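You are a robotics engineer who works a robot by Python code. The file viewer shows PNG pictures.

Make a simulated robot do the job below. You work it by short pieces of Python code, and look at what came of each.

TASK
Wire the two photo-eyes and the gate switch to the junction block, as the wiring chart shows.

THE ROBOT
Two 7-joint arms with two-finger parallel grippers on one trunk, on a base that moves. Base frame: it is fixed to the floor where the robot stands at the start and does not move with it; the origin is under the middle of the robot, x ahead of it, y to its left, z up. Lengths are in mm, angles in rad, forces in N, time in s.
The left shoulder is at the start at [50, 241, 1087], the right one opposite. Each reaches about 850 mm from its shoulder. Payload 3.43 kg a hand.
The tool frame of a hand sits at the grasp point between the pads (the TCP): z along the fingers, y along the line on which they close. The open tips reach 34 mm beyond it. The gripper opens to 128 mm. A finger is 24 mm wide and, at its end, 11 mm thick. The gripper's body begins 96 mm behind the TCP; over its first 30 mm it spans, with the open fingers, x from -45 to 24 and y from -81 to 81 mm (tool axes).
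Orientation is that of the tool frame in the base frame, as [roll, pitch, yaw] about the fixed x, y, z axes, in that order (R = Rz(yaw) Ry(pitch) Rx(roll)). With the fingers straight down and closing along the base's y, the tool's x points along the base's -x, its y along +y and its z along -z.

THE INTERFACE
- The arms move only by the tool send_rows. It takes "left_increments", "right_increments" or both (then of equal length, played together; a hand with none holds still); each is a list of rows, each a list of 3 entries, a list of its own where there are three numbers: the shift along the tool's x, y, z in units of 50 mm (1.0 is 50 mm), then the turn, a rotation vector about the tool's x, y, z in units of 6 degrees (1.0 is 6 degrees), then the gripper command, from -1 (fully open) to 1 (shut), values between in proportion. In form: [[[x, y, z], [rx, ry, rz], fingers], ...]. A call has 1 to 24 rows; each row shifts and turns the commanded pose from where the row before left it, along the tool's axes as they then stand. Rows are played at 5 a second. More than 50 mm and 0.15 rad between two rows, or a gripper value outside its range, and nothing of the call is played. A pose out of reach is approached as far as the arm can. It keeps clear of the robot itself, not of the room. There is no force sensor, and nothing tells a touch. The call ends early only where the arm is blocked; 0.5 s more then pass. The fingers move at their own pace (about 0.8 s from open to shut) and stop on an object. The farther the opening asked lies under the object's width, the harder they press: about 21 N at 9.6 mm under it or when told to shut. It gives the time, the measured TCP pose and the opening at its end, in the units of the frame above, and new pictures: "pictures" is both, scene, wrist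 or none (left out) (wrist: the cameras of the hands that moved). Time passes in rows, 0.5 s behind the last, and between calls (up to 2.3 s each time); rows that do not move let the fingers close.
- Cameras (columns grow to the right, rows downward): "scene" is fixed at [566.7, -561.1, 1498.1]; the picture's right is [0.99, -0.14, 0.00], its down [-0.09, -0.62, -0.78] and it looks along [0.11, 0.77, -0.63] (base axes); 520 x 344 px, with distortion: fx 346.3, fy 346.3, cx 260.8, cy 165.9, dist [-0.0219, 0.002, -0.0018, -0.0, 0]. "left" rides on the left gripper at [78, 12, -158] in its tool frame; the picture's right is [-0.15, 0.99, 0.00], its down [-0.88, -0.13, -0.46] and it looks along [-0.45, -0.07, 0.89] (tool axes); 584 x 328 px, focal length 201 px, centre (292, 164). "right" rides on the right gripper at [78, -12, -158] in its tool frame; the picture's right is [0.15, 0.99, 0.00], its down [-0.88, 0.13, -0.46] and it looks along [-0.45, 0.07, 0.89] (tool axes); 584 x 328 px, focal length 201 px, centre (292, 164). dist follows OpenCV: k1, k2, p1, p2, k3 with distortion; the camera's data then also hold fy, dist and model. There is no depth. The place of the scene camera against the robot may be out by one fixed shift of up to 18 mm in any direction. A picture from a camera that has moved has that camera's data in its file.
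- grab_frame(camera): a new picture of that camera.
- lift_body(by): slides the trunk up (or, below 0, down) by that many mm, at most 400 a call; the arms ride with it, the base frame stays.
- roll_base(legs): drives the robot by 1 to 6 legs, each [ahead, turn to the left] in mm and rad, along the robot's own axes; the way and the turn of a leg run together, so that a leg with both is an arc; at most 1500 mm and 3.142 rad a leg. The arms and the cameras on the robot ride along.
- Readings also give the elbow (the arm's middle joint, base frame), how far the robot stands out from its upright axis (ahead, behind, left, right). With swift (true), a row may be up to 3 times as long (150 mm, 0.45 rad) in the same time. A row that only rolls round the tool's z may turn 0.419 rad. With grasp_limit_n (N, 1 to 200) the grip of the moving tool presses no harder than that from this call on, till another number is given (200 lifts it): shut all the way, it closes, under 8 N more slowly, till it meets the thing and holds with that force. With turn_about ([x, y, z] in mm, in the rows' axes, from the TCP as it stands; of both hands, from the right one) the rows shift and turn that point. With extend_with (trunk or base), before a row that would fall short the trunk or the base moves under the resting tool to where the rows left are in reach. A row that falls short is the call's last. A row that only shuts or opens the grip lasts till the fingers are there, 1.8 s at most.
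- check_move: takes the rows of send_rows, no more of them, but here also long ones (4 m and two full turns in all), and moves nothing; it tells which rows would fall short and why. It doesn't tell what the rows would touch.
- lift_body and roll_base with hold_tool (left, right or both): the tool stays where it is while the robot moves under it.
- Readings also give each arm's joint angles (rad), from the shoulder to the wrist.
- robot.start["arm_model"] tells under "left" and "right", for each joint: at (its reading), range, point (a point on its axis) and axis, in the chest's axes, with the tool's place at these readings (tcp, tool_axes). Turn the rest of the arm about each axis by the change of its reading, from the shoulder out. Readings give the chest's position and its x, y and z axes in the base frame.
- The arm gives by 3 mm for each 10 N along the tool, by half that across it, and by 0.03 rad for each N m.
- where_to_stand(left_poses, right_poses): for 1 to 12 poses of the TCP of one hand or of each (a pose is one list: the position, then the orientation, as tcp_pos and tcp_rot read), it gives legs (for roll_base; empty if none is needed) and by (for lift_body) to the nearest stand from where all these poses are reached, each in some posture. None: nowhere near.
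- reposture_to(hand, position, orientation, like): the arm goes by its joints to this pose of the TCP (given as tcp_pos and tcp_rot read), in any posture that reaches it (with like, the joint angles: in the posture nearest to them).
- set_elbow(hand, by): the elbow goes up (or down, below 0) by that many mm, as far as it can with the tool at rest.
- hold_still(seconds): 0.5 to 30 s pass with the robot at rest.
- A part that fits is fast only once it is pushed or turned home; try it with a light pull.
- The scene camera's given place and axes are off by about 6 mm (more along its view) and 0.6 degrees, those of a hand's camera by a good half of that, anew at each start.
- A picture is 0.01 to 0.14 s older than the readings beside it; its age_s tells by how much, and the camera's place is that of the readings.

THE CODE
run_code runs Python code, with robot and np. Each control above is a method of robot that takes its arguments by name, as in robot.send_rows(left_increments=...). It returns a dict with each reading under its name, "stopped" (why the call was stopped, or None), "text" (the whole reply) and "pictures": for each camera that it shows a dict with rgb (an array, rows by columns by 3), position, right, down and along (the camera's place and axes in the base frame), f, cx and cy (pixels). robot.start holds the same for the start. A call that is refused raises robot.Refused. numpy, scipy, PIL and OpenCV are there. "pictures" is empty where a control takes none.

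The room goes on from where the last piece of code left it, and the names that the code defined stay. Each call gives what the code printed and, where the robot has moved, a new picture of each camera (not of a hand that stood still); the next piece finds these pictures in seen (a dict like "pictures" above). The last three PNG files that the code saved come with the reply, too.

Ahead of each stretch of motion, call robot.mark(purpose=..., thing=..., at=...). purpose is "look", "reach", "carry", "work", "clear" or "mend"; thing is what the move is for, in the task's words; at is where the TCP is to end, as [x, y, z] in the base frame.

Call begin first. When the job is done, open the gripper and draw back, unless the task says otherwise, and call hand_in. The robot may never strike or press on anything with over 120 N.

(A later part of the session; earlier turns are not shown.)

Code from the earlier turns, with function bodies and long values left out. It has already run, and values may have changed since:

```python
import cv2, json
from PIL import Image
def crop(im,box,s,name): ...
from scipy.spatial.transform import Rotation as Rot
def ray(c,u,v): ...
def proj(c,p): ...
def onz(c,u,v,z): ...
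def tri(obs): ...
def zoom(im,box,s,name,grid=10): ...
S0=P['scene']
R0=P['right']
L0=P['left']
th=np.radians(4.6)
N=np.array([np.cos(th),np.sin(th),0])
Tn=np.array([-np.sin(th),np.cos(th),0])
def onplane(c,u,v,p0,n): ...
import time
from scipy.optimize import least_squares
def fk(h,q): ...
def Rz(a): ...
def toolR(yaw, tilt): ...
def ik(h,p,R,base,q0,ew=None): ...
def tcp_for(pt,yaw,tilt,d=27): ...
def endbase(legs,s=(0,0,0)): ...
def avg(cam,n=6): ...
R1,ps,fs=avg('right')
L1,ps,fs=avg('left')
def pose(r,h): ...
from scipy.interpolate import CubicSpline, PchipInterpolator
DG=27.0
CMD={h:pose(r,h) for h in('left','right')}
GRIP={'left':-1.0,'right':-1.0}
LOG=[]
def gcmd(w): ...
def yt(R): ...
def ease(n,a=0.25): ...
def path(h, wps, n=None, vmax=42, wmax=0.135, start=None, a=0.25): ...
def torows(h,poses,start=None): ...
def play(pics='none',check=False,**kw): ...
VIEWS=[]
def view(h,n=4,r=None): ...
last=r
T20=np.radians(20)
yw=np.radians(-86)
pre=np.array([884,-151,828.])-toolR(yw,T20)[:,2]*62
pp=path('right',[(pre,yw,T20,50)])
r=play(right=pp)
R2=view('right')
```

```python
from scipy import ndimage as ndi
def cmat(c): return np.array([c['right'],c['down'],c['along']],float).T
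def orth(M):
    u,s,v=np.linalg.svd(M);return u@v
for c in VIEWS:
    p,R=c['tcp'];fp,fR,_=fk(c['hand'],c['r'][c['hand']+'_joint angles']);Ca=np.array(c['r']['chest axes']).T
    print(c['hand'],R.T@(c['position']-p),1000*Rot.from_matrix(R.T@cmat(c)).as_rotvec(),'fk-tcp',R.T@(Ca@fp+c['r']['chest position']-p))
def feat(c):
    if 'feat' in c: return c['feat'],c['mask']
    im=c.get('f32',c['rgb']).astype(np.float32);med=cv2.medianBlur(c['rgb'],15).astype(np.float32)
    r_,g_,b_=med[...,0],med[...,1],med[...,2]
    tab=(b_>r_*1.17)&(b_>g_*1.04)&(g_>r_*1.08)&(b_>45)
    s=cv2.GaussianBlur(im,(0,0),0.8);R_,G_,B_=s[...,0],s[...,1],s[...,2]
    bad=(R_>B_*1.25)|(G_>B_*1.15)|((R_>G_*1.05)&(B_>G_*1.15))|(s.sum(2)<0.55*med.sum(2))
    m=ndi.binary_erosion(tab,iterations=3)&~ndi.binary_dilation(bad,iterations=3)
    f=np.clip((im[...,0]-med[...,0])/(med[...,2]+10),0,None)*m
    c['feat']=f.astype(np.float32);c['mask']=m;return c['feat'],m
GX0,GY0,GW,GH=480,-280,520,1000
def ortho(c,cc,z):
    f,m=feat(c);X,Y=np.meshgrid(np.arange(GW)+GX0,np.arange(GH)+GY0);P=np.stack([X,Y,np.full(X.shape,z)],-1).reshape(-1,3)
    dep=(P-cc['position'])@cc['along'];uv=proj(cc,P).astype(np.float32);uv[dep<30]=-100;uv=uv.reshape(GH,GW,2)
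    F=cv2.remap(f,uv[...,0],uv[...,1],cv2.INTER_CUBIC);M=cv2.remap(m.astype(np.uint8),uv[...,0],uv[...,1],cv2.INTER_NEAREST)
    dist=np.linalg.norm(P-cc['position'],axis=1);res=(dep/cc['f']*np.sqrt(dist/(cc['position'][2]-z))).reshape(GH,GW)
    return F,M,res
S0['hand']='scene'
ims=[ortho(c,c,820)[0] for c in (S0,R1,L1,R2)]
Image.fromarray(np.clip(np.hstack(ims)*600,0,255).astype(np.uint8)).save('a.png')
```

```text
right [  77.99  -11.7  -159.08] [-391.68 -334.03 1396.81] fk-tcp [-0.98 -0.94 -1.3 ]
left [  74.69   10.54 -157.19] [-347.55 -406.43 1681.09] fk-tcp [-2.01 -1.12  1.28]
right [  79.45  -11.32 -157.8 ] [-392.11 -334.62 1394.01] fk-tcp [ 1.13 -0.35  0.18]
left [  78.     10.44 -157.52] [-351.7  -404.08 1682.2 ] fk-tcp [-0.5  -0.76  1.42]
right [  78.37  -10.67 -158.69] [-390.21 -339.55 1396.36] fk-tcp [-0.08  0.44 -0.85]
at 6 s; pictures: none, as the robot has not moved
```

View /workdir/runs/start0/a.png

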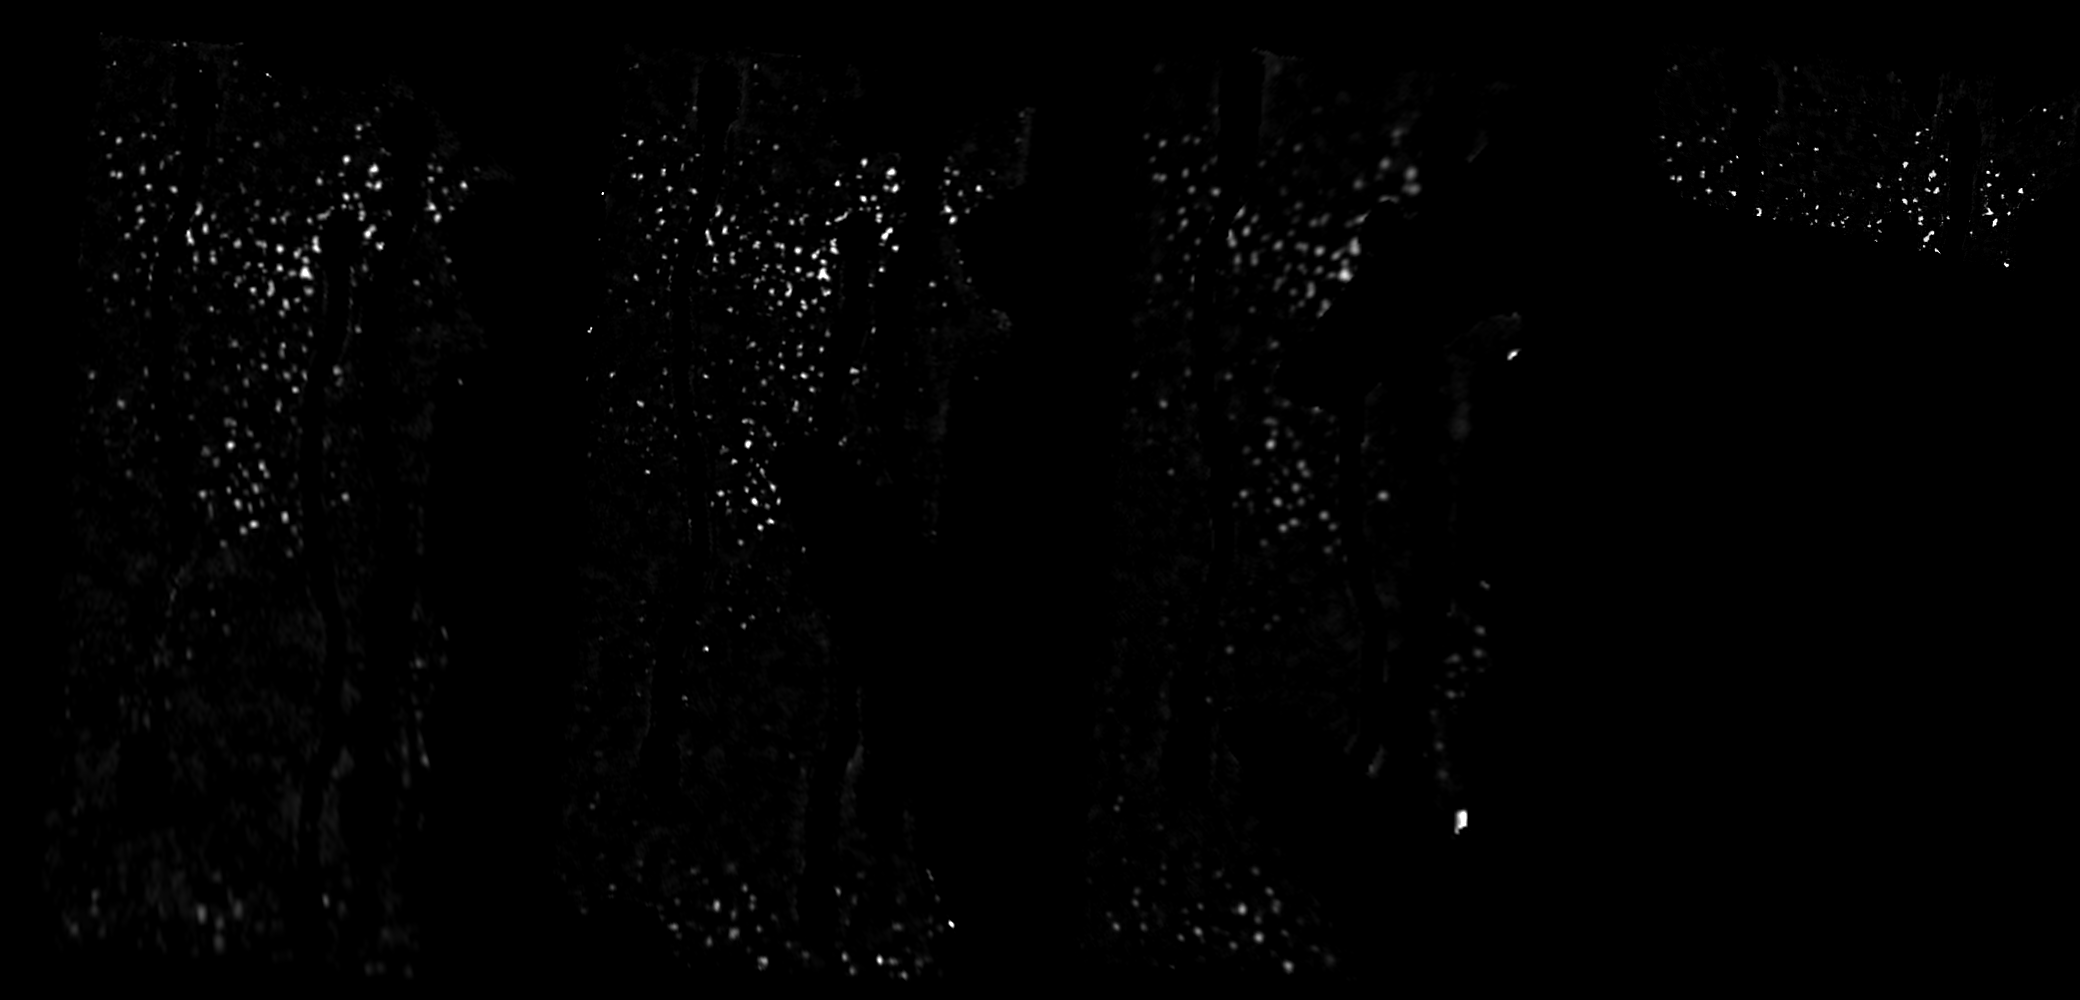

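```python
from scipy.sparse import lil_matrix
NOMT={'right':np.array([78,-12,-158.]),'left':np.array([78,12,-158.])}
def nomR(h): return Rot.from_matrix([c['tcp'][1].T@orth(cmat(c)) for c in VIEWS if c['hand']==h]).mean().as_matrix()
def E(w): return cv2.Rodrigues(np.asarray(w,float))[0]
ALL=[S0]
ST={'z':820.,'m':{'left':np.zeros(6),'right':np.zeros(6)},'pts':{}}
NR={h:nomR(h) for h in('left','right')}
def prior(c):
    if c['hand']=='scene': return np.array(c['position'],float),orth(cmat(c))
    h=c['hand'];p,R=c['tcp'];R2_=orth(cmat(c))@NR[h].T;Rm=Rot.from_matrix([R,R2_]).mean().as_matrix()
    return (p+c['position']-Rm@NOMT[h])/2,Rm
def toolpose(c,d=None):
    d=c['d'] if d is None else d;p,R=c['prior'];return p+d[:3],E(d[3:]/1000)@R
def campose(c,d=None,m=None):
    p,R=toolpose(c,d);h=c['hand']
    if h=='scene': return p,R
    m=ST['m'][h] if m is None else m
    return p+R@(NOMT[h]+m[:3]),R@NR[h]@E(m[3:]/1000)
def cal(c):
    p,R=campose(c);o={k:c[k] for k in('f','cx','cy','fy','dist') if k in c};o.update(position=p,right=R[:,0],down=R[:,1],along=R[:,2]);return o
def toolcam(h):
    m=ST['m'][h];R=NR[h]@E(m[3:]/1000);return dict(f=200.9,cx=292.,cy=164.,position=NOMT[h]+m[:3],right=R[:,0],down=R[:,1],along=R[:,2])
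def norm(c,uv):
    uv=np.atleast_2d(np.array(uv,float))
    if 'dist' in c: x=cv2.undistortPoints(uv[:,None],np.array([[c['f'],0,c['cx']],[0,c['fy'],c['cy']],[0,0,1]]),np.array(c['dist']))[:,0]
    else: x=(uv-[c['cx'],c['cy']])/c['f']
    return np.c_[x,np.ones(len(x))]
BLUR={'left':1.35,'right':0.6,'scene':0.8}
MATCH={}
def add(c):
    if not any(c is a for a in ALL): ALL.append(c)
    c['id']=[i for i,a in enumerate(ALL) if a is c][0];c.setdefault('d',np.zeros(6));c['prior']=prior(c)
def match(a,b,srch=4,W=20):
    ca,cb=cal(a),cal(b);z=ST['z']
    for c,cc in((a,ca),(b,cb)):
        key=(tuple(cc['position']),z)
        if c.get('okey')!=key: c['ortho']=ortho(c,cc,z);c['okey']=key
    Fa,Ma,ra=a['ortho'];Fb,Mb,rb=b['ortho'];out=[];B=W+srch+8
    for y in range(B,GH-B,26):
        for x in range(B,GW-B,26):
            sl=np.s_[y-B:y+B+1,x-B:x+B+1];M=Ma[sl]&Mb[sl]
            if M[B-W:B+W+1,B-W:B+W+1].mean()<0.3: continue
            sa=ra[y,x]*BLUR[a['hand']];sb=rb[y,x]*BLUR[b['hand']]
            if not(sa>0 and sb>0): continue
            s=max(sa,sb,0.8)*1.1
            if s>6: continue
            A=cv2.GaussianBlur(np.clip(Fa[sl]-.02,0,None),(0,0),np.sqrt(s*s-sa*sa));Bm=cv2.GaussianBlur(np.clip(Fb[sl]-.02,0,None),(0,0),np.sqrt(s*s-sb*sb))
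            win=np.outer(np.hanning(2*W+3)[1:-1],np.hanning(2*W+3)[1:-1])**.5
            mk=(cv2.GaussianBlur(cv2.erode(M,np.ones((3,3),np.uint8)).astype(np.float32),(0,0),1.5)[B-W:B+W+1,B-W:B+W+1]*win).astype(np.float32)
            T=A[B-W:B+W+1,B-W:B+W+1];I=Bm[8:-8,8:-8]
            if (T*mk).max()<0.035 or I.max()<0.035: continue
            cc=cv2.matchTemplate(I,T,cv2.TM_CCORR_NORMED,mask=mk);cc=np.nan_to_num(cc,posinf=0);j,i=np.unravel_index(cc.argmax(),cc.shape)
            if cc[j,i]<0.88 or i in(0,2*srch) or j in(0,2*srch): continue
            dx=i-srch+.5*(cc[j,i-1]-cc[j,i+1])/(cc[j,i-1]-2*cc[j,i]+cc[j,i+1]);dy=j-srch+.5*(cc[j-1,i]-cc[j+1,i])/(cc[j-1,i]-2*cc[j,i]+cc[j+1,i])
            w=(T*mk)**2;cy_,cx_=ndi.center_of_mass(w);Pa=np.array([GX0+x-W+cx_,GY0+y-W+cy_,z]);Pb=Pa+[dx,dy,0]
            out.append(np.r_[norm(a,proj(ca,Pa))[0],norm(b,proj(cb,Pb))[0],0.1+0.13*s])
    k=(a['id'],b['id'])
    if len(out)>=3: MATCH[k]=np.array(out)
    else: MATCH.pop(k,None)
    return len(out)
OBS=[]   # (name, view id, u, v, sigma px)
FING=[]  # (hand, tool point, u, v, sigma)
EXTRA=[] # extra residual functions of the named points
def solve(verbose=True):
    names=sorted({o[0] for o in OBS});nv=len(ALL)
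    for n in names:
        if n not in ST['pts']: ST['pts'][n]=tri([(cal(ALL[o[1]]),o[2],o[3]) for o in OBS if o[0]==n])[0]
    x0=np.r_[ST['z'],ST['m']['left'],ST['m']['right'],np.ravel([c['d'] for c in ALL]),np.ravel([ST['pts'][n] for n in names])]
    on=[norm(ALL[o[1]],o[2:4])[0] for o in OBS];ni={n:i for i,n in enumerate(names)}
    def rob(r): return r*np.sqrt(4*np.log1p(r*r/4+1e-12)/(r*r+4e-12))
    def f(x,parts=False):
        z=x[0];m={'left':x[1:7],'right':x[7:13]};D=x[13:13+6*nv].reshape(-1,6);Pt=x[13+6*nv:].reshape(-1,3)
        C=[campose(c,D[i],m.get(c['hand'])) for i,c in enumerate(ALL)];rs={}
        rs['prior']=np.r_[x[1:13]/np.tile([2.2]*3+[4]*3,2),np.ravel([D[i]/(np.array([9]*3+[8]*3) if c['hand']=='scene' else np.array([.65]*3+[1.5]*3)) for i,c in enumerate(ALL)])]
        for (i,j),M in MATCH.items():
            da=M[:,:3]@C[i][1].T;db=M[:,3:6]@C[j][1].T
            e=(C[i][0]+da*((z-C[i][0][2])/da[:,2:])-C[j][0]-db*((z-C[j][0][2])/db[:,2:]))[:,:2]/M[:,6:]
            rs[(i,j)]=rob(e.ravel())*0.7
        e=[]
        for o,nn in zip(OBS,on):
            q=C[o[1]][1].T@(Pt[ni[o[0]]]-C[o[1]][0]);e+=list((q[:2]/q[2]-nn[:2])*ALL[o[1]]['f']/o[4])
        rs['obs']=rob(np.array(e));e=[]
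        for h,p,u,v,s in FING:
            q=(NR[h]@E(m[h][3:]/1000)).T@(p-NOMT[h]-m[h][:3]);e+=list((q[:2]/q[2]*200.9+[292,164]-[u,v])/s)
        rs['fing']=np.array(e)
        rs['extra']=np.concatenate([[0]]+[np.atleast_1d(g({n:Pt[i] for n,i in ni.items()},z)) for g in EXTRA])
        return rs if parts else np.concatenate(list(rs.values()))
    s=least_squares(f,x0,method='lm',max_nfev=len(x0)*8,ftol=1e-5);x=s.x
    ST['z']=x[0];ST['m']={'left':x[1:7],'right':x[7:13]}
    for i,c in enumerate(ALL): c['d']=x[13+6*i:19+6*i]
    sd=np.sqrt(np.diag(np.linalg.pinv(s.jac.T@s.jac)));rs=f(x,True);ST['rs']=rs
    for n,i in ni.items(): ST['pts'][n]=x[13+6*nv+3*i:16+6*nv+3*i]
    if verbose:
        print('z',round(x[0],2),'+-',round(sd[0],2),'mounts',ST['m'])
        print('rms',{k:round(float(np.sqrt(np.mean(v**2))),2) for k,v in rs.items() if len(v) and (not isinstance(k,tuple) or nv-1 in k)})
        print('last views',[c['d'] for c in ALL[-3:]])
        for n,i in ni.items(): print(' ',n,ST['pts'][n],'h',round(ST['pts'][n][2]-x[0],2))
for c in [S0]+VIEWS: add(c)
FING+= [('right',np.array([12,-64,34.]),228.6,126.0,1.),('right',np.array([-12,-64,34.]),228.6,148.5,1.),('right',np.array([12,64,34.]),357.5,143.5,1.),('right',np.array([-12,64,34.]),351.4,163.5,1.),
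('right',np.array([12,-25.1,34.]),268.6,131.3,1.),('right',np.array([12,25.1,34.]),320.4,138.3,1.),('right',np.array([-12,25.1,34.]),315.6,159.5,1.),
('left',np.array([12,-64,34.]),226.2,146,1.),('left',np.array([-12,-64,34.]),232.5,166.5,1.),('left',np.array([12,64,34.]),353.3,127.3,1.),('left',np.array([-12,64,34.]),353.8,150,1.2)]
t0=time.time()
for srch in (12,4):
    print([(a['id'],b['id'],match(a,b,srch)) for i,a in enumerate(ALL) for b in ALL[i+1:]]);solve()
print(time.time()-t0,[c['d'] for c in ALL])
```

```text
[(0, 1, 26), (0, 2, 1), (0, 3, 109), (0, 4, 52), (0, 5, 45), (1, 2, 3), (1, 3, 39), (1, 4, 19), (1, 5, 14), (2, 3, 1), (2, 4, 2), (2, 5, 0), (3, 4, 37), (3, 5, 47), (4, 5, 11)]
z 818.58 +- 0.92 mounts {'left': array([ 0.87,  1.66,  0.99, -4.14, -0.94,  1.17]), 'right': array([-1.41, -0.93,  2.23, -3.51,  2.14,  6.05])}
rms {'prior': 0.58, (0, 5): 0.57, (1, 5): 0.97, (3, 5): 0.48, (4, 5): 0.71, 'fing': 0.49, 'extra': 0.0}
last views [array([-0.77, -0.4 ,  0.09,  1.1 ,  0.17,  0.62]), array([-0.21,  0.05, -0.01,  0.07, -0.24, -0.12]), array([ 0.38,  0.17, -0.22,  0.28,  0.16, -0.95])]
[(0, 1, 31), (0, 2, 0), (0, 3, 123), (0, 4, 59), (0, 5, 46), (1, 2, 0), (1, 3, 46), (1, 4, 18), (1, 5, 10), (2, 3, 2), (2, 4, 3), (2, 5, 0), (3, 4, 44), (3, 5, 47), (4, 5, 11)]
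z 818.35 +- 0.92 mounts {'left': array([ 0.79,  1.64,  1.01, -3.84, -1.01,  1.6 ]), 'right': array([-1.46, -0.85,  2.28, -3.35,  1.83,  6.04])}
rms {'prior': 0.56, (0, 5): 0.49, (1, 5): 0.45, (3, 5): 0.47, (4, 5): 0.72, 'fing': 0.48, 'extra': 0.0}
last views [array([-0.74, -0.37,  0.06,  0.63,  0.57,  0.6 ]), array([-0.22,  0.04, -0.08, -0.4 , -0.13, -0.1 ]), array([ 0.37,  0.14, -0.22, -0.29, -0.31, -0.52])]
6.204936265945435 [array([  7.48,   6.59, -13.54,   4.52,   4.08,   2.18]), array([ 0.45,  0.25,  0.08,  0.02, -0.37, -0.51]), array([ 0.1 , -0.09,  0.23,  0.09, -0.57, -0.13]), array([-0.74, -0.37,  0.06,  0.63,  0.57,  0.6 ]), array([-0.22,  0.04, -0.08, -0.4 , -0.13, -0.1 ]), array([ 0.37,  0.14, -0.22, -0.29, -0.31, -0.52])]
at 6 s; pictures: none, as the robot has not moved
```

```python
def chan(c,col):
    im=c.get('f32',c['rgb']).astype(np.float32);R_,G_,B_=im[...,0],im[...,1],im[...,2]
    return {'y':(R_+G_)/2-B_,'g':G_-(R_+B_)/2,'p':(R_+B_)/2-G_,'l':im.mean(2)}[col]
def axes_of(yaw,pitch):
    a=np.array([np.cos(yaw)*np.cos(pitch),np.sin(yaw)*np.cos(pitch),np.sin(pitch)]);s=np.array([-np.sin(yaw),np.cos(yaw),0]);return a,s,np.cross(a,s)
def cyl_pts(cc,ctr,a,r,L,arc=50,side=(-.35,.35)):
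    v=cc['position']-ctr;w=v-(v@a)*a;D=np.linalg.norm(w);w/=D;s=np.cross(w,a);ph=np.arccos(r/D);P=[];Nn=[];K=[]
    for sg in(-1,1):
        for t in np.linspace(*side,9): P.append(ctr+a*t*L+r*(np.cos(ph)*w+sg*np.sin(ph)*s));Nn.append(a);K.append(sg)
    for sg in(-1,1):
        for t in np.radians(np.linspace(-arc,arc,7)): P.append(ctr+a*sg*L/2+r*(np.cos(t)*w+np.sin(t)*s));Nn.append(-np.sin(t)*w+np.cos(t)*s);K.append(2*sg)
    P=np.array(P);uv=proj(cc,P);t=proj(cc,P+np.array(Nn)*.1)-uv;t/=np.linalg.norm(t,axis=1)[:,None];n=np.c_[t[:,1],-t[:,0]]
    n*=np.sign(((uv-proj(cc,ctr+r*w*0.5))*n).sum(1))[:,None]
    return uv,n,np.array(K)
def edges(ch,uv,n,rng=3):
    s=np.arange(-rng,rng+.01,.1);pr=ndi.map_coordinates(ch,[uv[:,1:]+n[:,1:]*s,uv[:,:1]+n[:,:1]*s],order=3)
    g=-ndi.gaussian_filter1d(pr,4,axis=1,order=1,mode='nearest');i=g.argmax(1);return uv+n*s[i][:,None],g.max(1)*10
def draw_cyl(a,box,s,cc,ctr,ax,r,L,col=(255,0,0)):
    e1=np.cross(ax,[0.01,0.02,1]);e1/=np.linalg.norm(e1);e2=np.cross(ax,e1);t=np.linspace(0,2*np.pi,40)
    for sg in(-1,1):
        uv=proj(cc,ctr+sg*ax*L/2+r*(np.outer(np.cos(t),e1)+np.outer(np.sin(t),e2)));cv2.polylines(a,[((uv-box[:2]+.5)*s).astype(np.int32)],True,col,1)
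def fitplug(views,col,x0,free,show='b.png',use=(-1,1,-2,2),side=(-.35,.35)):
    # x: x,y,z,yaw,pitch,r,L
    x=np.array(x0,float);free=list(free)
    for rng in(6,4,2.5,2):
        Es=[]
        for c in views:
            cc=cal(c);uv,n,K=cyl_pts(cc,x[:3],axes_of(x[3],x[4])[0],x[5],x[6],side=side);e,g=edges(chan(c,col),uv,n,rng);Es.append((cc,e,n,np.isin(K,use)))
        def f(y):
            z=x.copy();z[free]=y
            return np.concatenate([((cyl_pts(cc,z[:3],axes_of(z[3],z[4])[0],z[5],z[6],side=side)[0]-e)*n).sum(1)[k] for cc,e,n,k in Es])
        s=least_squares(f,x[free],loss='soft_l1',f_scale=.4,x_scale=np.array([1,1,1,.05,.05,1,1])[free]);x[free]=s.x
    ims=[]
    for c,(cc,e,n,k) in zip(views,Es):
        u,v=proj(cc,x[:3]).astype(int);u=int(np.clip(u,35,c['rgb'].shape[1]-35));v=int(np.clip(v,35,c['rgb'].shape[0]-35));box=np.array([u-35,v-35,u+35,v+35]);a=zoom(c['rgb'],box,9,None,10);ax=axes_of(x[3],x[4])[0]
        draw_cyl(a,box,9,cc,x[:3],ax,x[5],x[6]);draw_cyl(a,box,9,cc,x[:3]+ax*(x[6]/2+4.5),ax,1.5,9,(0,255,255))
        for q in e[k]: cv2.circle(a,tuple(((q-box[:2]+.5)*9).astype(int).tolist()),2,(0,0,255),-1)
        ims.append(a)
    if show: Image.fromarray(np.hstack(ims)).save(show)
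    print('plug',x[:3],'h',round(x[2]-ST['z'],2),'yaw',round(np.degrees(x[3]),2),'pitch',round(np.degrees(x[4]),2),'r,L',x[5:],'rms',np.sqrt(np.mean(s.fun**2)).round(2));return x
Z=ST['z']
c0=onz(cal(R2),293,128,Z+8);print(c0)
yn=fitplug([R2],'y',[*c0,yw,0,8,30],[0,1,3,5,6],'a.png')
c0=onz(cal(R1),213.3,66.3,Z+8)
pn=fitplug([R2,R1,S0],'p',[*c0,yw,0,8,30],[0,1,2,3,5,6],'b.png')
```

```text
[ 882.38 -148.22  826.35]
plug [ 882.63 -147.17  826.35] h 8.0 yaw -86.72 pitch 0.0 r,L [ 7.18 31.27] rms 0.17
plug [ 678.8  -185.4   825.74] h 7.39 yaw -85.33 pitch 0.0 r,L [ 7.06 30.94] rms 0.41
at 6 s; pictures: a.png, b.png
```

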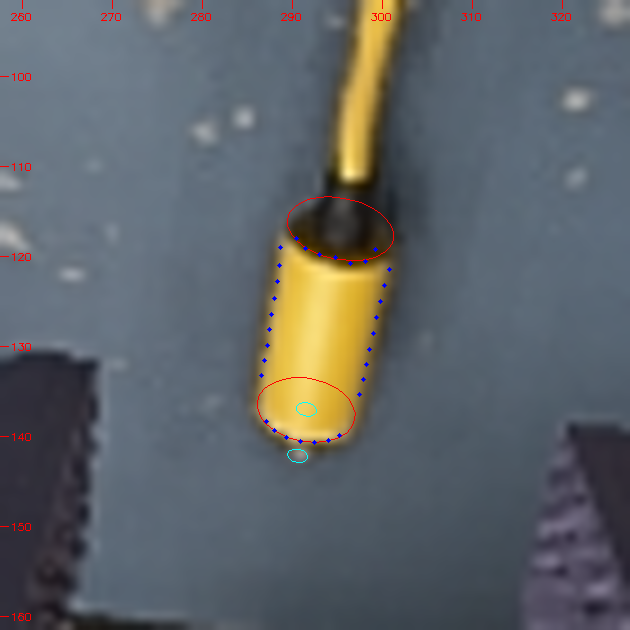

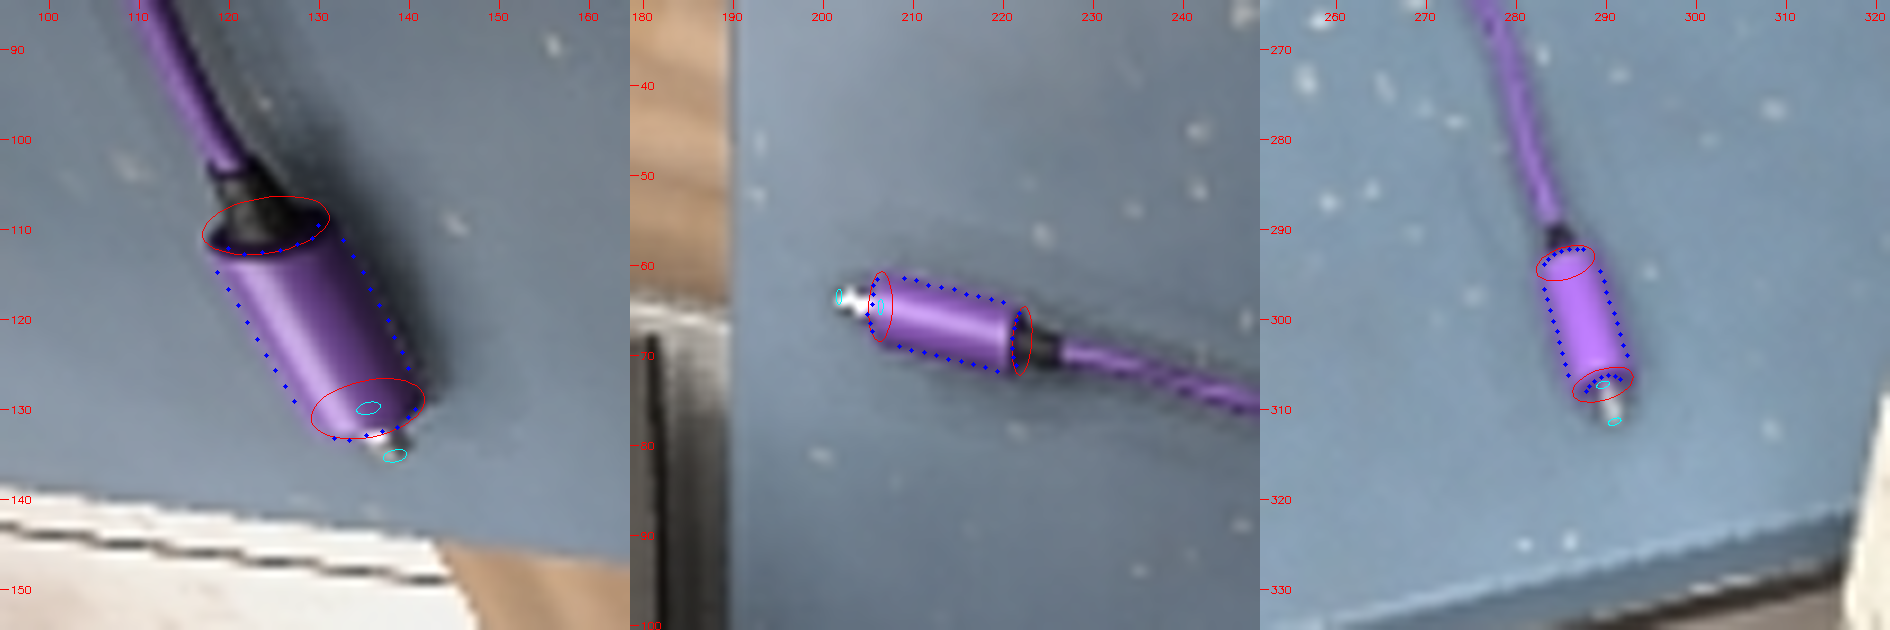

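```python
DG=31.0;T15=np.radians(15);RP,LP,HP=7.1,31.0,7.2
yn=fitplug([R2],'y',[*yn[:2],Z+HP,yn[3],0,RP,LP],[0,1,3],None)
def offs(c):
    p,R=toolpose(c);q,Q=c['cmd'];y,t=yt(R);y2,t2=yt(Q)
    return (p+R[:,2]*DG)-(q+Q[:,2]*DG),(y-y2+np.pi)%(2*np.pi)-np.pi,t-t2
def low(t): return (34-DG)*np.cos(t)+12*np.sin(t)
def grasp_target(pl,tilt,back=3,clear=1.1):
    a=axes_of(pl[3],0)[0];g=pl[:3]-a*back;g[2]=ST['z']+clear+low(tilt);return g
o=offs(R2);print(o)
g=grasp_target(yn,T15);print(g)
pp=path('right',[(g-o[0],yn[3]-o[1],T15-o[2],34)],n=6,a=0.4)
# is input 3 in reach with this lean?
s3=tri([(cal(R1),337.7,215),(cal(L1),253.7,222.3),(cal(S0),347.7,163)]);print(s3)
far=[(s3[0]-N*15-toolR(th,T15)[:,2]*DG,toolR(th,T15),1.)]
print(robot.check_move(right_increments=torows('right',far))['text'])
print(ik('right',far[0][0],far[0][1],(*last['chest position'][:2],0.162,1087),np.array(last['right_joint angles'])))
```

```text
plug [ 882.72 -147.83  825.55] h 7.2 yaw -86.78 pitch 0.0 r,L [ 7.1 31. ] rms 0.19
(array([-1.84,  0.48, -1.09]), np.float64(-0.00046114809535291457), np.float64(-0.004927527522880837))
[ 882.55 -144.84  825.45]
(array([924.54, 177.58, 873.75]), [0.4, 0.4, 0.7])
every row is in reach
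(array([ 1.77, -0.14, -1.79,  0.88, -1.5 ,  1.39, -2.05]), np.float64(0.005565979450699396), array([ 700.23,  -94.77, 1142.72]), np.float64(569.094640082861))
at 6 s; pictures: scene
```

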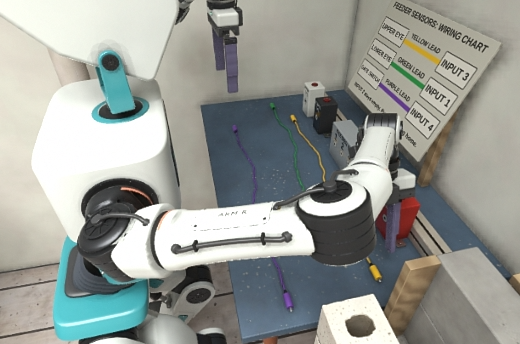

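```python
robot.mark(purpose="reach",thing="yellow lead's right plug",at=pp[-1][0].round().tolist())
r=play(right=pp)
def reg(c,others=None,srch=5,verbose=True):
    add(c);print('matches',[(a['id'],match(a,c,srch)) for a in (others or ALL[:-1]) if a is not c]);solve(verbose)
def intool(c,pl):
    p,R=toolpose(c);y,t=yt(R);print('plug in tool',R.T@(pl[:3]-p),'dyaw',round(np.degrees((pl[3]-y+np.pi)%(2*np.pi)-np.pi),2),'tilt',round(np.degrees(t),2),'tip clearance',round(min((p+R@[12,s*c['r'][c['hand']+'_opening']/2,34])[2] for s in(-1,1))-ST['z'],2))
R3=view('right');reg(R3)
yn=fitplug([R2,R3],'y',yn,[0,1,2,3,5,6],'a.png');intool(R3,yn);print(offs(R3))
```

```text
right t 7.7 rows 6 pt [ 882.61 -145.1   826.31] err [-1.73  0.26 -0.25] rot err mrad [-1.48  3.38  5.63] open 34.6 elbow [698.7, -309.0, 1143.1] q [1.812, 0.565, -1.951, 1.452, -1.492, 1.571, -0.632]
matches [(0, 36), (1, 5), (2, 0), (3, 34), (4, 4), (5, 48)]
z 818.22 +- 0.84 mounts {'left': array([ 0.79,  1.62,  1.03, -3.72, -0.79,  1.38]), 'right': array([-1.59, -0.83,  2.32, -3.  ,  1.9 ,  5.55])}
rms {'prior': 0.56, (0, 6): 0.52, (1, 6): 0.57, (3, 6): 0.49, (4, 6): 0.48, (5, 6): 0.27, 'fing': 0.47, 'extra': 0.0}
last views [array([-0.24,  0.1 , -0.09, -0.35, -0.13, -0.06]), array([ 0.4 ,  0.38, -0.41, -0.41, -0.37, -0.6 ]), array([-0.02, -0.31,  0.29,  0.47,  0.85,  0.21])]
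plug [ 882.75 -147.38  825.55] h 7.32 yaw -86.78 pitch 0.0 r,L [ 7.19 31.45] rms 0.27
plug in tool [-0.96 -0.49 32.63] dyaw -0.3 tilt 15.32 tip clearance 2.5
(array([-1.22, -0.68,  0.32]), np.float64(0.004807909164821655), np.float64(0.0005791856574550169))
at 8 s; pictures: scene, right, a.png
```

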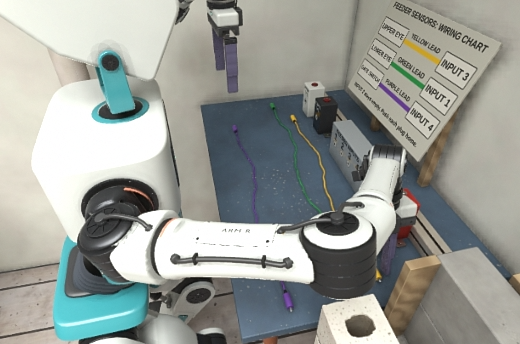

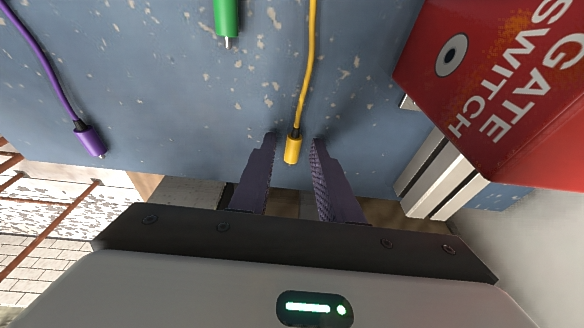

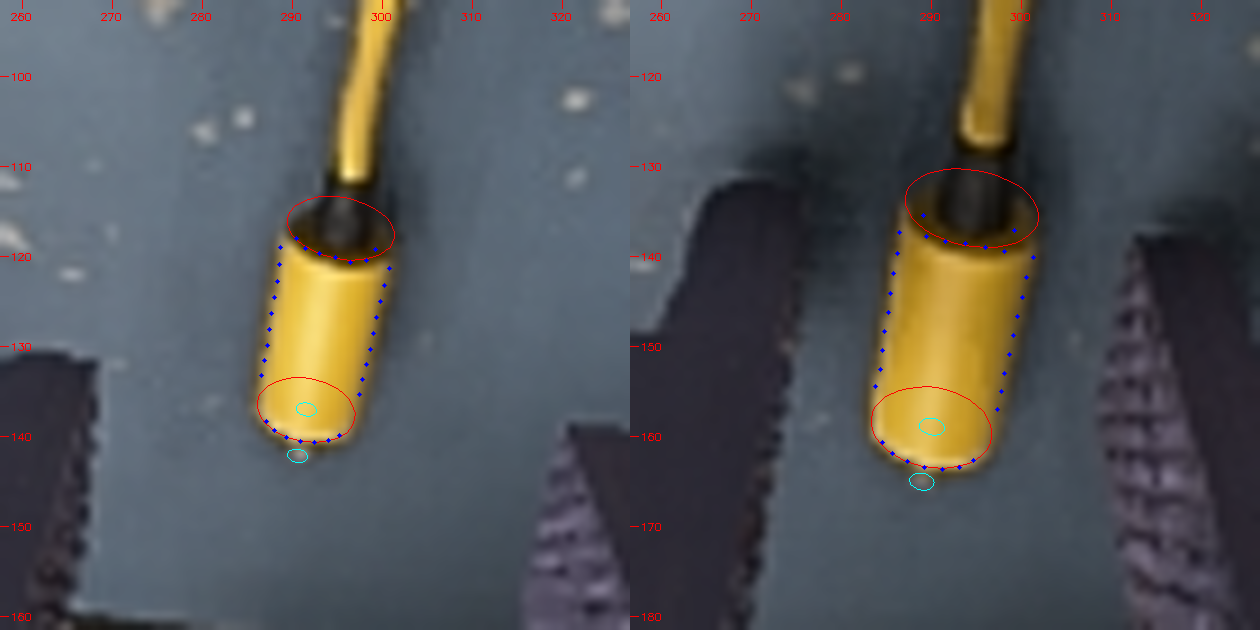

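```python
def shift(h,d,g=None,n=1,dyaw=0,dtilt=0,start=None):
    p,R=start or CMD[h];y,t=yt(R);pt=p+R[:,2]*DG;out=[]
    for i in range(1,n+1):
        u=i/n;ax=Rz(dyaw*u)@R[:,1];Q=E(-ax*dtilt*u*-1)@Rz(dyaw*u)@R
        out.append((pt+np.array(d)*u-Q[:,2]*DG,Q,GRIP[h] if g is None else g))
    return out
print(np.degrees(yt(shift('right',[0,0,0],dtilt=0.1)[0][1])))
a=axes_of(yn[3],0)[0]
s1_=shift('right',-a*1.5+[0.3,0,-1.8],gcmd(24))
r=play(right=s1_+[(s1_[0][0],s1_[0][1],1.0)])
R4=view('right');reg(R4)
yn=fitplug([R4],'y',[*yn[:5],7.2,31.4],[0,1,3],'a.png');intool(R4,yn);print(offs(R4))
```

```text
[-86.76   9.55]
right t 8.6 rows 2 pt [ 883.46 -145.16  826.84] err [-1.14 -1.54  2.15] rot err mrad [6.68 0.96 3.43] open 13.8 elbow [700.9, -309.1, 1141.7] q [1.81, 0.565, -1.948, 1.452, -1.492, 1.566, -0.627]
matches [(0, 33), (1, 5), (2, 0), (3, 36), (4, 4), (5, 52), (6, 49)]
z 818.53 +- 0.81 mounts {'left': array([ 0.82,  1.57,  0.93, -3.82, -0.73,  1.33]), 'right': array([-1.54, -0.84,  2.35, -3.18,  1.87,  5.53])}
rms {'prior': 0.56, (0, 7): 0.47, (1, 7): 0.43, (3, 7): 0.52, (4, 7): 0.46, (5, 7): 0.28, (6, 7): 0.24, 'fing': 0.48, 'extra': 0.0}
last views [array([ 0.36,  0.4 , -0.2 , -0.28, -0.26, -0.51]), array([-0.07, -0.29,  0.54,  0.73,  0.87,  0.33]), array([ 0.02,  0.02, -0.65, -0.24, -0.01, -0.44])]
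plug [ 884.01 -147.75  825.55] h 7.02 yaw -85.96 pitch 0.0 r,L [ 7.2 31.4] rms 0.65
plug in tool [-3.7   0.51 32.24] dyaw 0.66 tilt 14.97 tip clearance 1.26
(array([-1.33, -0.07,  1.05]), np.float64(0.002224959822097361), np.float64(-0.005472954220519466))
at 9 s; pictures: scene, right, a.png
```

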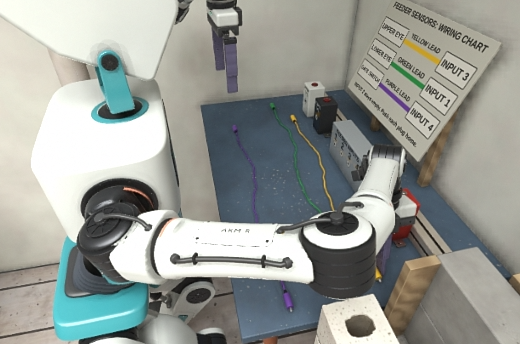

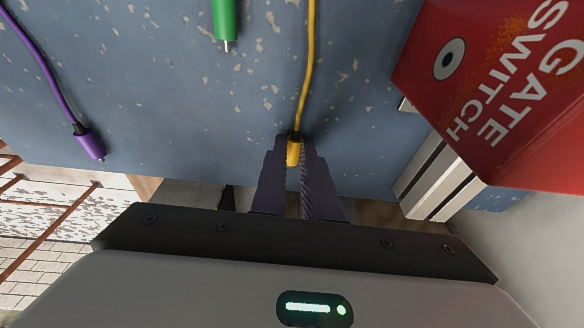

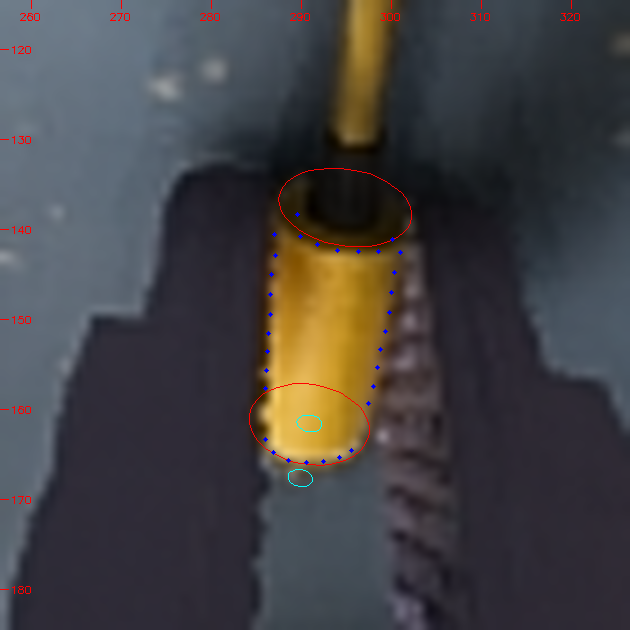

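```python
def shift(h,d,g=None,n=1,dyaw=0,dtilt=0,start=None):
    p,R=start or CMD[h];pt=p+R[:,2]*DG;out=[]
    for i in range(1,n+1):
        u=i/n;ax=Rz(dyaw*u)@R[:,1];Q=E(-ax*dtilt*u)@Rz(dyaw*u)@R
        out.append((pt+np.array(d)*u-Q[:,2]*DG,Q,GRIP[h] if g is None else g))
    return out
def hold(c,pl):
    p,R=toolpose(c);cc=campose(c);a=axes_of(pl[3],pl[4])[0];return R.T@(pl[:3]-p),R.T@a
print(hold(R4,yn))
d=np.radians
pp=path('right',[([878,-140,868],d(-78),T15,None),([850,-20,915],d(-25),T15,None),([858,120,885],th,T15,None)])
play(right=pp,check=True)
robot.mark(purpose="carry",thing="yellow lead's plug to input 3",at=(s3[0]-N*20-toolR(th,T15)[:,2]*DG).round().tolist())
r=play(right=pp)
R5=view('right')
zoom(R5['rgb'],(200,60,500,240),5,'a.png',10)
```

```text
(array([-3.7 ,  0.51, 32.24]), array([-0.97,  0.01,  0.26]))
16 every row is in reach
right t 13.0 rows 16 pt [856.36 121.47 884.15] err [-1.6   1.34 -0.84] rot err mrad [3.39 1.08 3.24] open 13.8 elbow [712.2, -177.5, 1161.1] q [1.827, 0.133, -1.742, 1.393, -1.548, 1.419, -1.805]
at 13 s; pictures: scene, right, a.png
```

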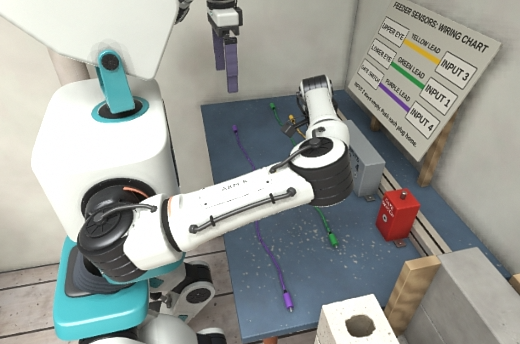

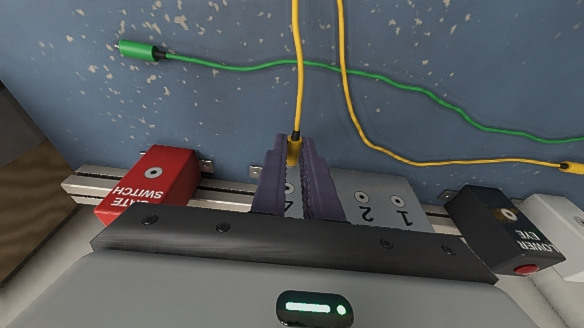

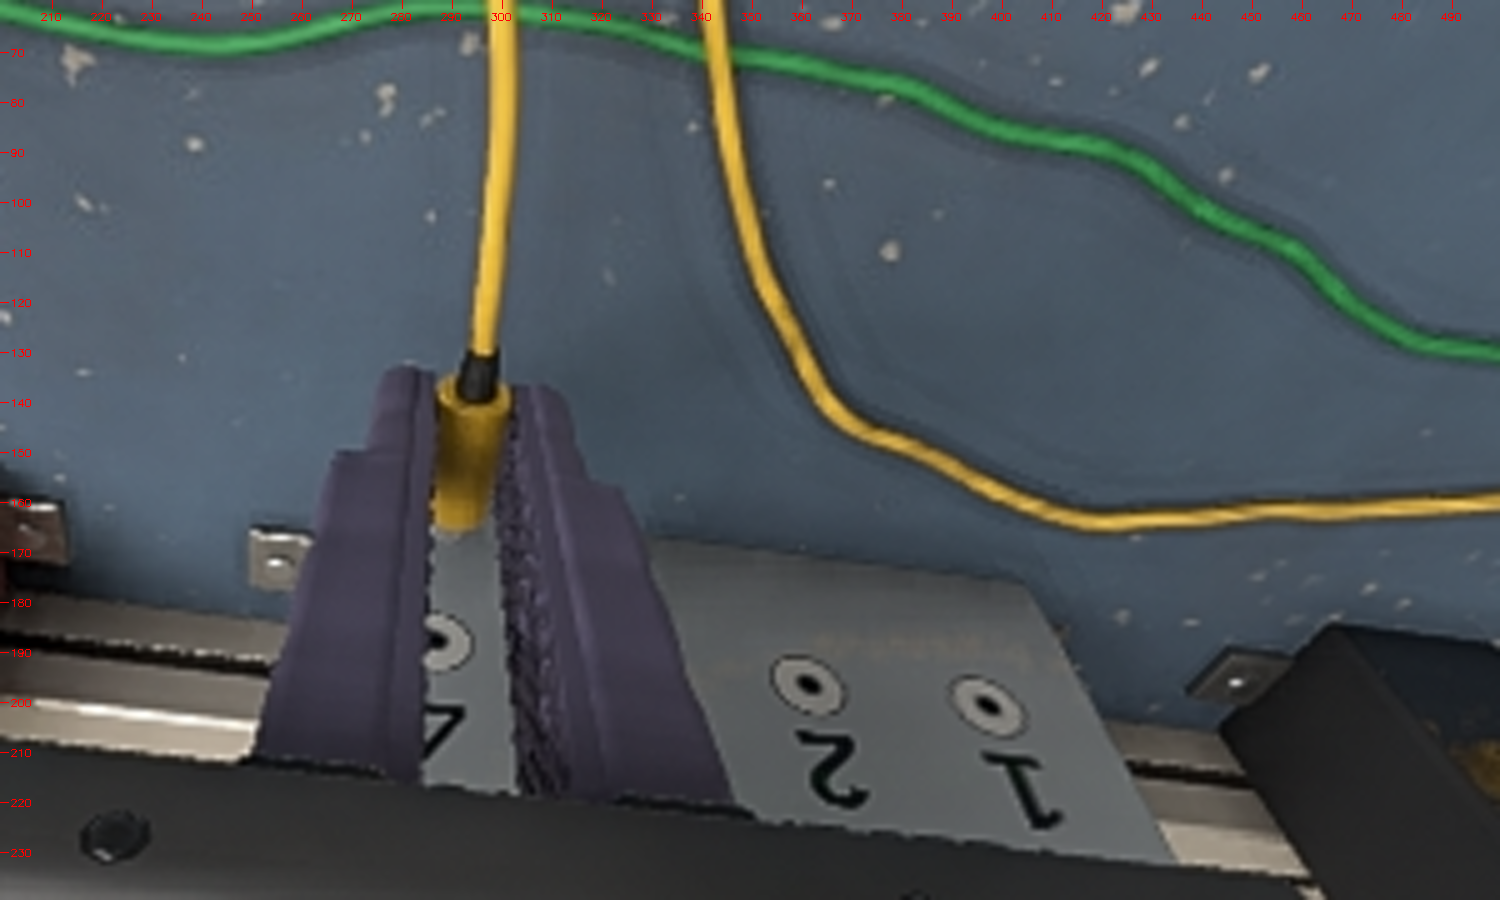

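```python
RR,RH=9.5,2.9
def ringfit(c,uv0,p3,mask=None,fitr=False,out=12.5):
    cc=cal(c);im=chan(c,'l');u0,v0=uv0;ctr=onplane(cc,u0,v0,p3,N);t=np.linspace(0,6.28,24)
    e=proj(cc,ctr+(out+2)*(np.outer(np.cos(t),Tn)+np.outer(np.sin(t),[0,0,1])));x0,y0=np.maximum(np.floor(e.min(0)).astype(int)-3,0);x1,y1=np.minimum(np.ceil(e.max(0)).astype(int)+4,im.shape[::-1]);ss=4
    U,V=np.meshgrid(x0+(np.arange((x1-x0)*ss)+.5)/ss-.5,y0+(np.arange((y1-y0)*ss)+.5)/ss-.5)
    D=norm(c,np.c_[U.ravel(),V.ravel()])@cmat(cc).T;P=cc['position']+D*(((p3-cc['position'])@N)/(D@N))[:,None]
    A=((P-ctr)@Tn).reshape(U.shape);B=(P-ctr)[:,2].reshape(U.shape);dn=lambda a:cv2.resize(a.astype(np.float32),(x1-x0,y1-y0),interpolation=cv2.INTER_AREA)
    m=dn(np.hypot(A,B))<out;uu,vv=np.meshgrid(np.arange(x0,x1),np.arange(y0,y1))
    if mask: m&=mask(uu,vv)
    I=im[y0:y1,x0:x1];sg={'left':1.25,'right':.35,'scene':.55}[c['hand']]*ss;px=max(np.abs(np.diff(A,axis=1)).mean(),np.abs(np.diff(B,axis=0)).mean())
    def model(x):
        rho=np.hypot(A-x[0],B-x[1]);rr,rh=(x[2],x[3]) if fitr else (RR,RH)
        Ms=[dn(cv2.GaussianBlur(np.clip((r_-rho)/px+.5,0,1),(0,0),sg)) for r_ in(rr,rh)]
        X=np.stack([np.ones_like(I)]+Ms,-1);k=np.linalg.lstsq(X[m],I[m],rcond=None)[0];return X@k
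    s=least_squares(lambda x:(model(x+1)-I)[m].astype(float),np.array([0,0]+([RR,RH] if fitr else []))-1.,diff_step=0.03,loss='soft_l1',f_scale=8);x=s.x+1
    return proj(cc,ctr+Tn*x[0]+[0,0,x[1]]),x,np.sqrt(np.mean(s.fun**2))
def obs(name,c,uv,p3,sig=.2,**kw):
    q,x,e=ringfit(c,uv,np.array(p3,float),**kw);OBS[:]=[o for o in OBS if not(o[0]==name and o[1]==c['id'])];OBS.append((name,c['id'],q[0],q[1],sig));print(name,c['id'],q,x,round(e,1))
add(R5);print([(a['id'],match(a,R5,6)) for a in ALL[:-1]]);solve(False)
p3=s3[0]
obs('s2',R5,(361.2,196.3),p3,fitr=True);obs('s1',R5,(397.3,200.5),p3,fitr=True);obs('s4',R5,(287.2,187.8),p3,mask=lambda u,v:u>286)
obs('gate',R5,(153.3,172.8),p3,fitr=True);obs('lower',R5,(509,215),p3,.3)
obs('gate',R2,(403.5,61.5),p3,fitr=True);obs('gate',R3,(452,55),p3,fitr=True);obs('gate',R1,(254.6,200.2),p3)
for n,uv in dict(s4=(319,211.6),s3=(337.7,215),s2=(356,218.3),s1=(373.7,221.2)).items(): obs(n,R1,uv,p3,.25,out=11.5)
for n,uv in dict(s1=(334.5,143.5),s2=(341.2,153),s3=(347.7,163),s4=(355.2,174),gate=(384.3,217.5),lower=(316,117)).items(): obs(n,S0,uv,p3,.3)
solve()
for n,p in ST['pts'].items(): print(n,round(p@N,2),round(p@Tn,2),round(p[2]-ST['z'],2))
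zoom(R5['rgb'],(440,150,584,290),7,'a.png',10)
```

```text
[(0, 52), (1, 0), (2, 0), (3, 51), (4, 18), (5, 29), (6, 26), (7, 27)]
s2 8 [361.28 196.47] [0.04 0.28 8.66 3.22] 11.9
s1 8 [397.14 200.7 ] [-0.37  0.38  8.56  3.24] 9.7
s4 8 [286.42 187.61] [-1.02 -0.17] 15.4
gate 8 [153.14 171.92] [-0.91 -1.38  9.2   3.33] 7.8
lower 8 [508.38 213.85] [ 0.71 -1.96] 11.8
gate 5 [402.23  61.63] [-0.69 -1.66  9.13  3.33] 6.3
gate 6 [449.53  55.51] [-0.61 -1.51  9.13  3.33] 7.0
gate 3 [254.75 200.39] [0.47 0.61] 10.8
s4 3 [318.99 211.75] [-0.11  0.61] 11.5
s3 3 [337.67 215.15] [-0.23  0.62] 9.9
s2 3 [356.   218.39] [-0.13  0.37] 10.8
s1 3 [373.71 221.46] [-0.38  1.05] 11.9
s1 0 [333.96 143.43] [ 3.63 -2.21] 14.2
s2 0 [340.92 153.12] [ 1.52 -1.53] 8.8
s3 0 [347.84 163.12] [-0.91  0.25] 6.3
s4 0 [354.72 174.2 ] [ 2.14 -2.45] 6.6
gate 0 [384.27 217.6 ] [-0.01 -0.34] 10.7
lower 0 [315.89 116.61] [1.31 0.78] 10.8
z 819.04 +- 0.78 mounts {'left': array([ 1.11,  1.6 ,  0.09, -3.73,  0.09,  1.09]), 'right': array([-1.17, -1.03,  1.75, -3.29,  2.54,  5.07])}
rms {'prior': 0.6, (0, 8): 0.5, (3, 8): 0.5, (4, 8): 0.58, (5, 8): 0.46, (6, 8): 0.5, (7, 8): 0.45, 'obs': 0.27, 'fing': 0.61, 'extra': 0.0}
last views [array([ 0.03, -0.25,  0.57,  0.34,  1.  ,  0.04]), array([ 0.13,  0.07, -0.61, -0.56,  0.1 , -0.72]), array([-0.69, -0.94, -0.42,  0.02,  1.45,  1.08])]
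  gate [941.9  -35.68 874.15] h 55.11
  lower [903.   441.61 874.65] h 55.61
  s1 [915.26 277.07 875.39] h 56.35
  s2 [921.79 229.43 872.94] h 53.9
  s3 [925.36 179.   873.69] h 54.65
  s4 [927.99 128.6  874.51] h 55.47
gate 936.0 -111.1 55.11
lower 935.5 367.76 55.61
s1 934.54 202.78 56.35
s2 937.22 154.76 53.9
s3 936.74 104.21 54.65
s4 935.31 53.77 55.47
at 13 s; pictures: a.png
```

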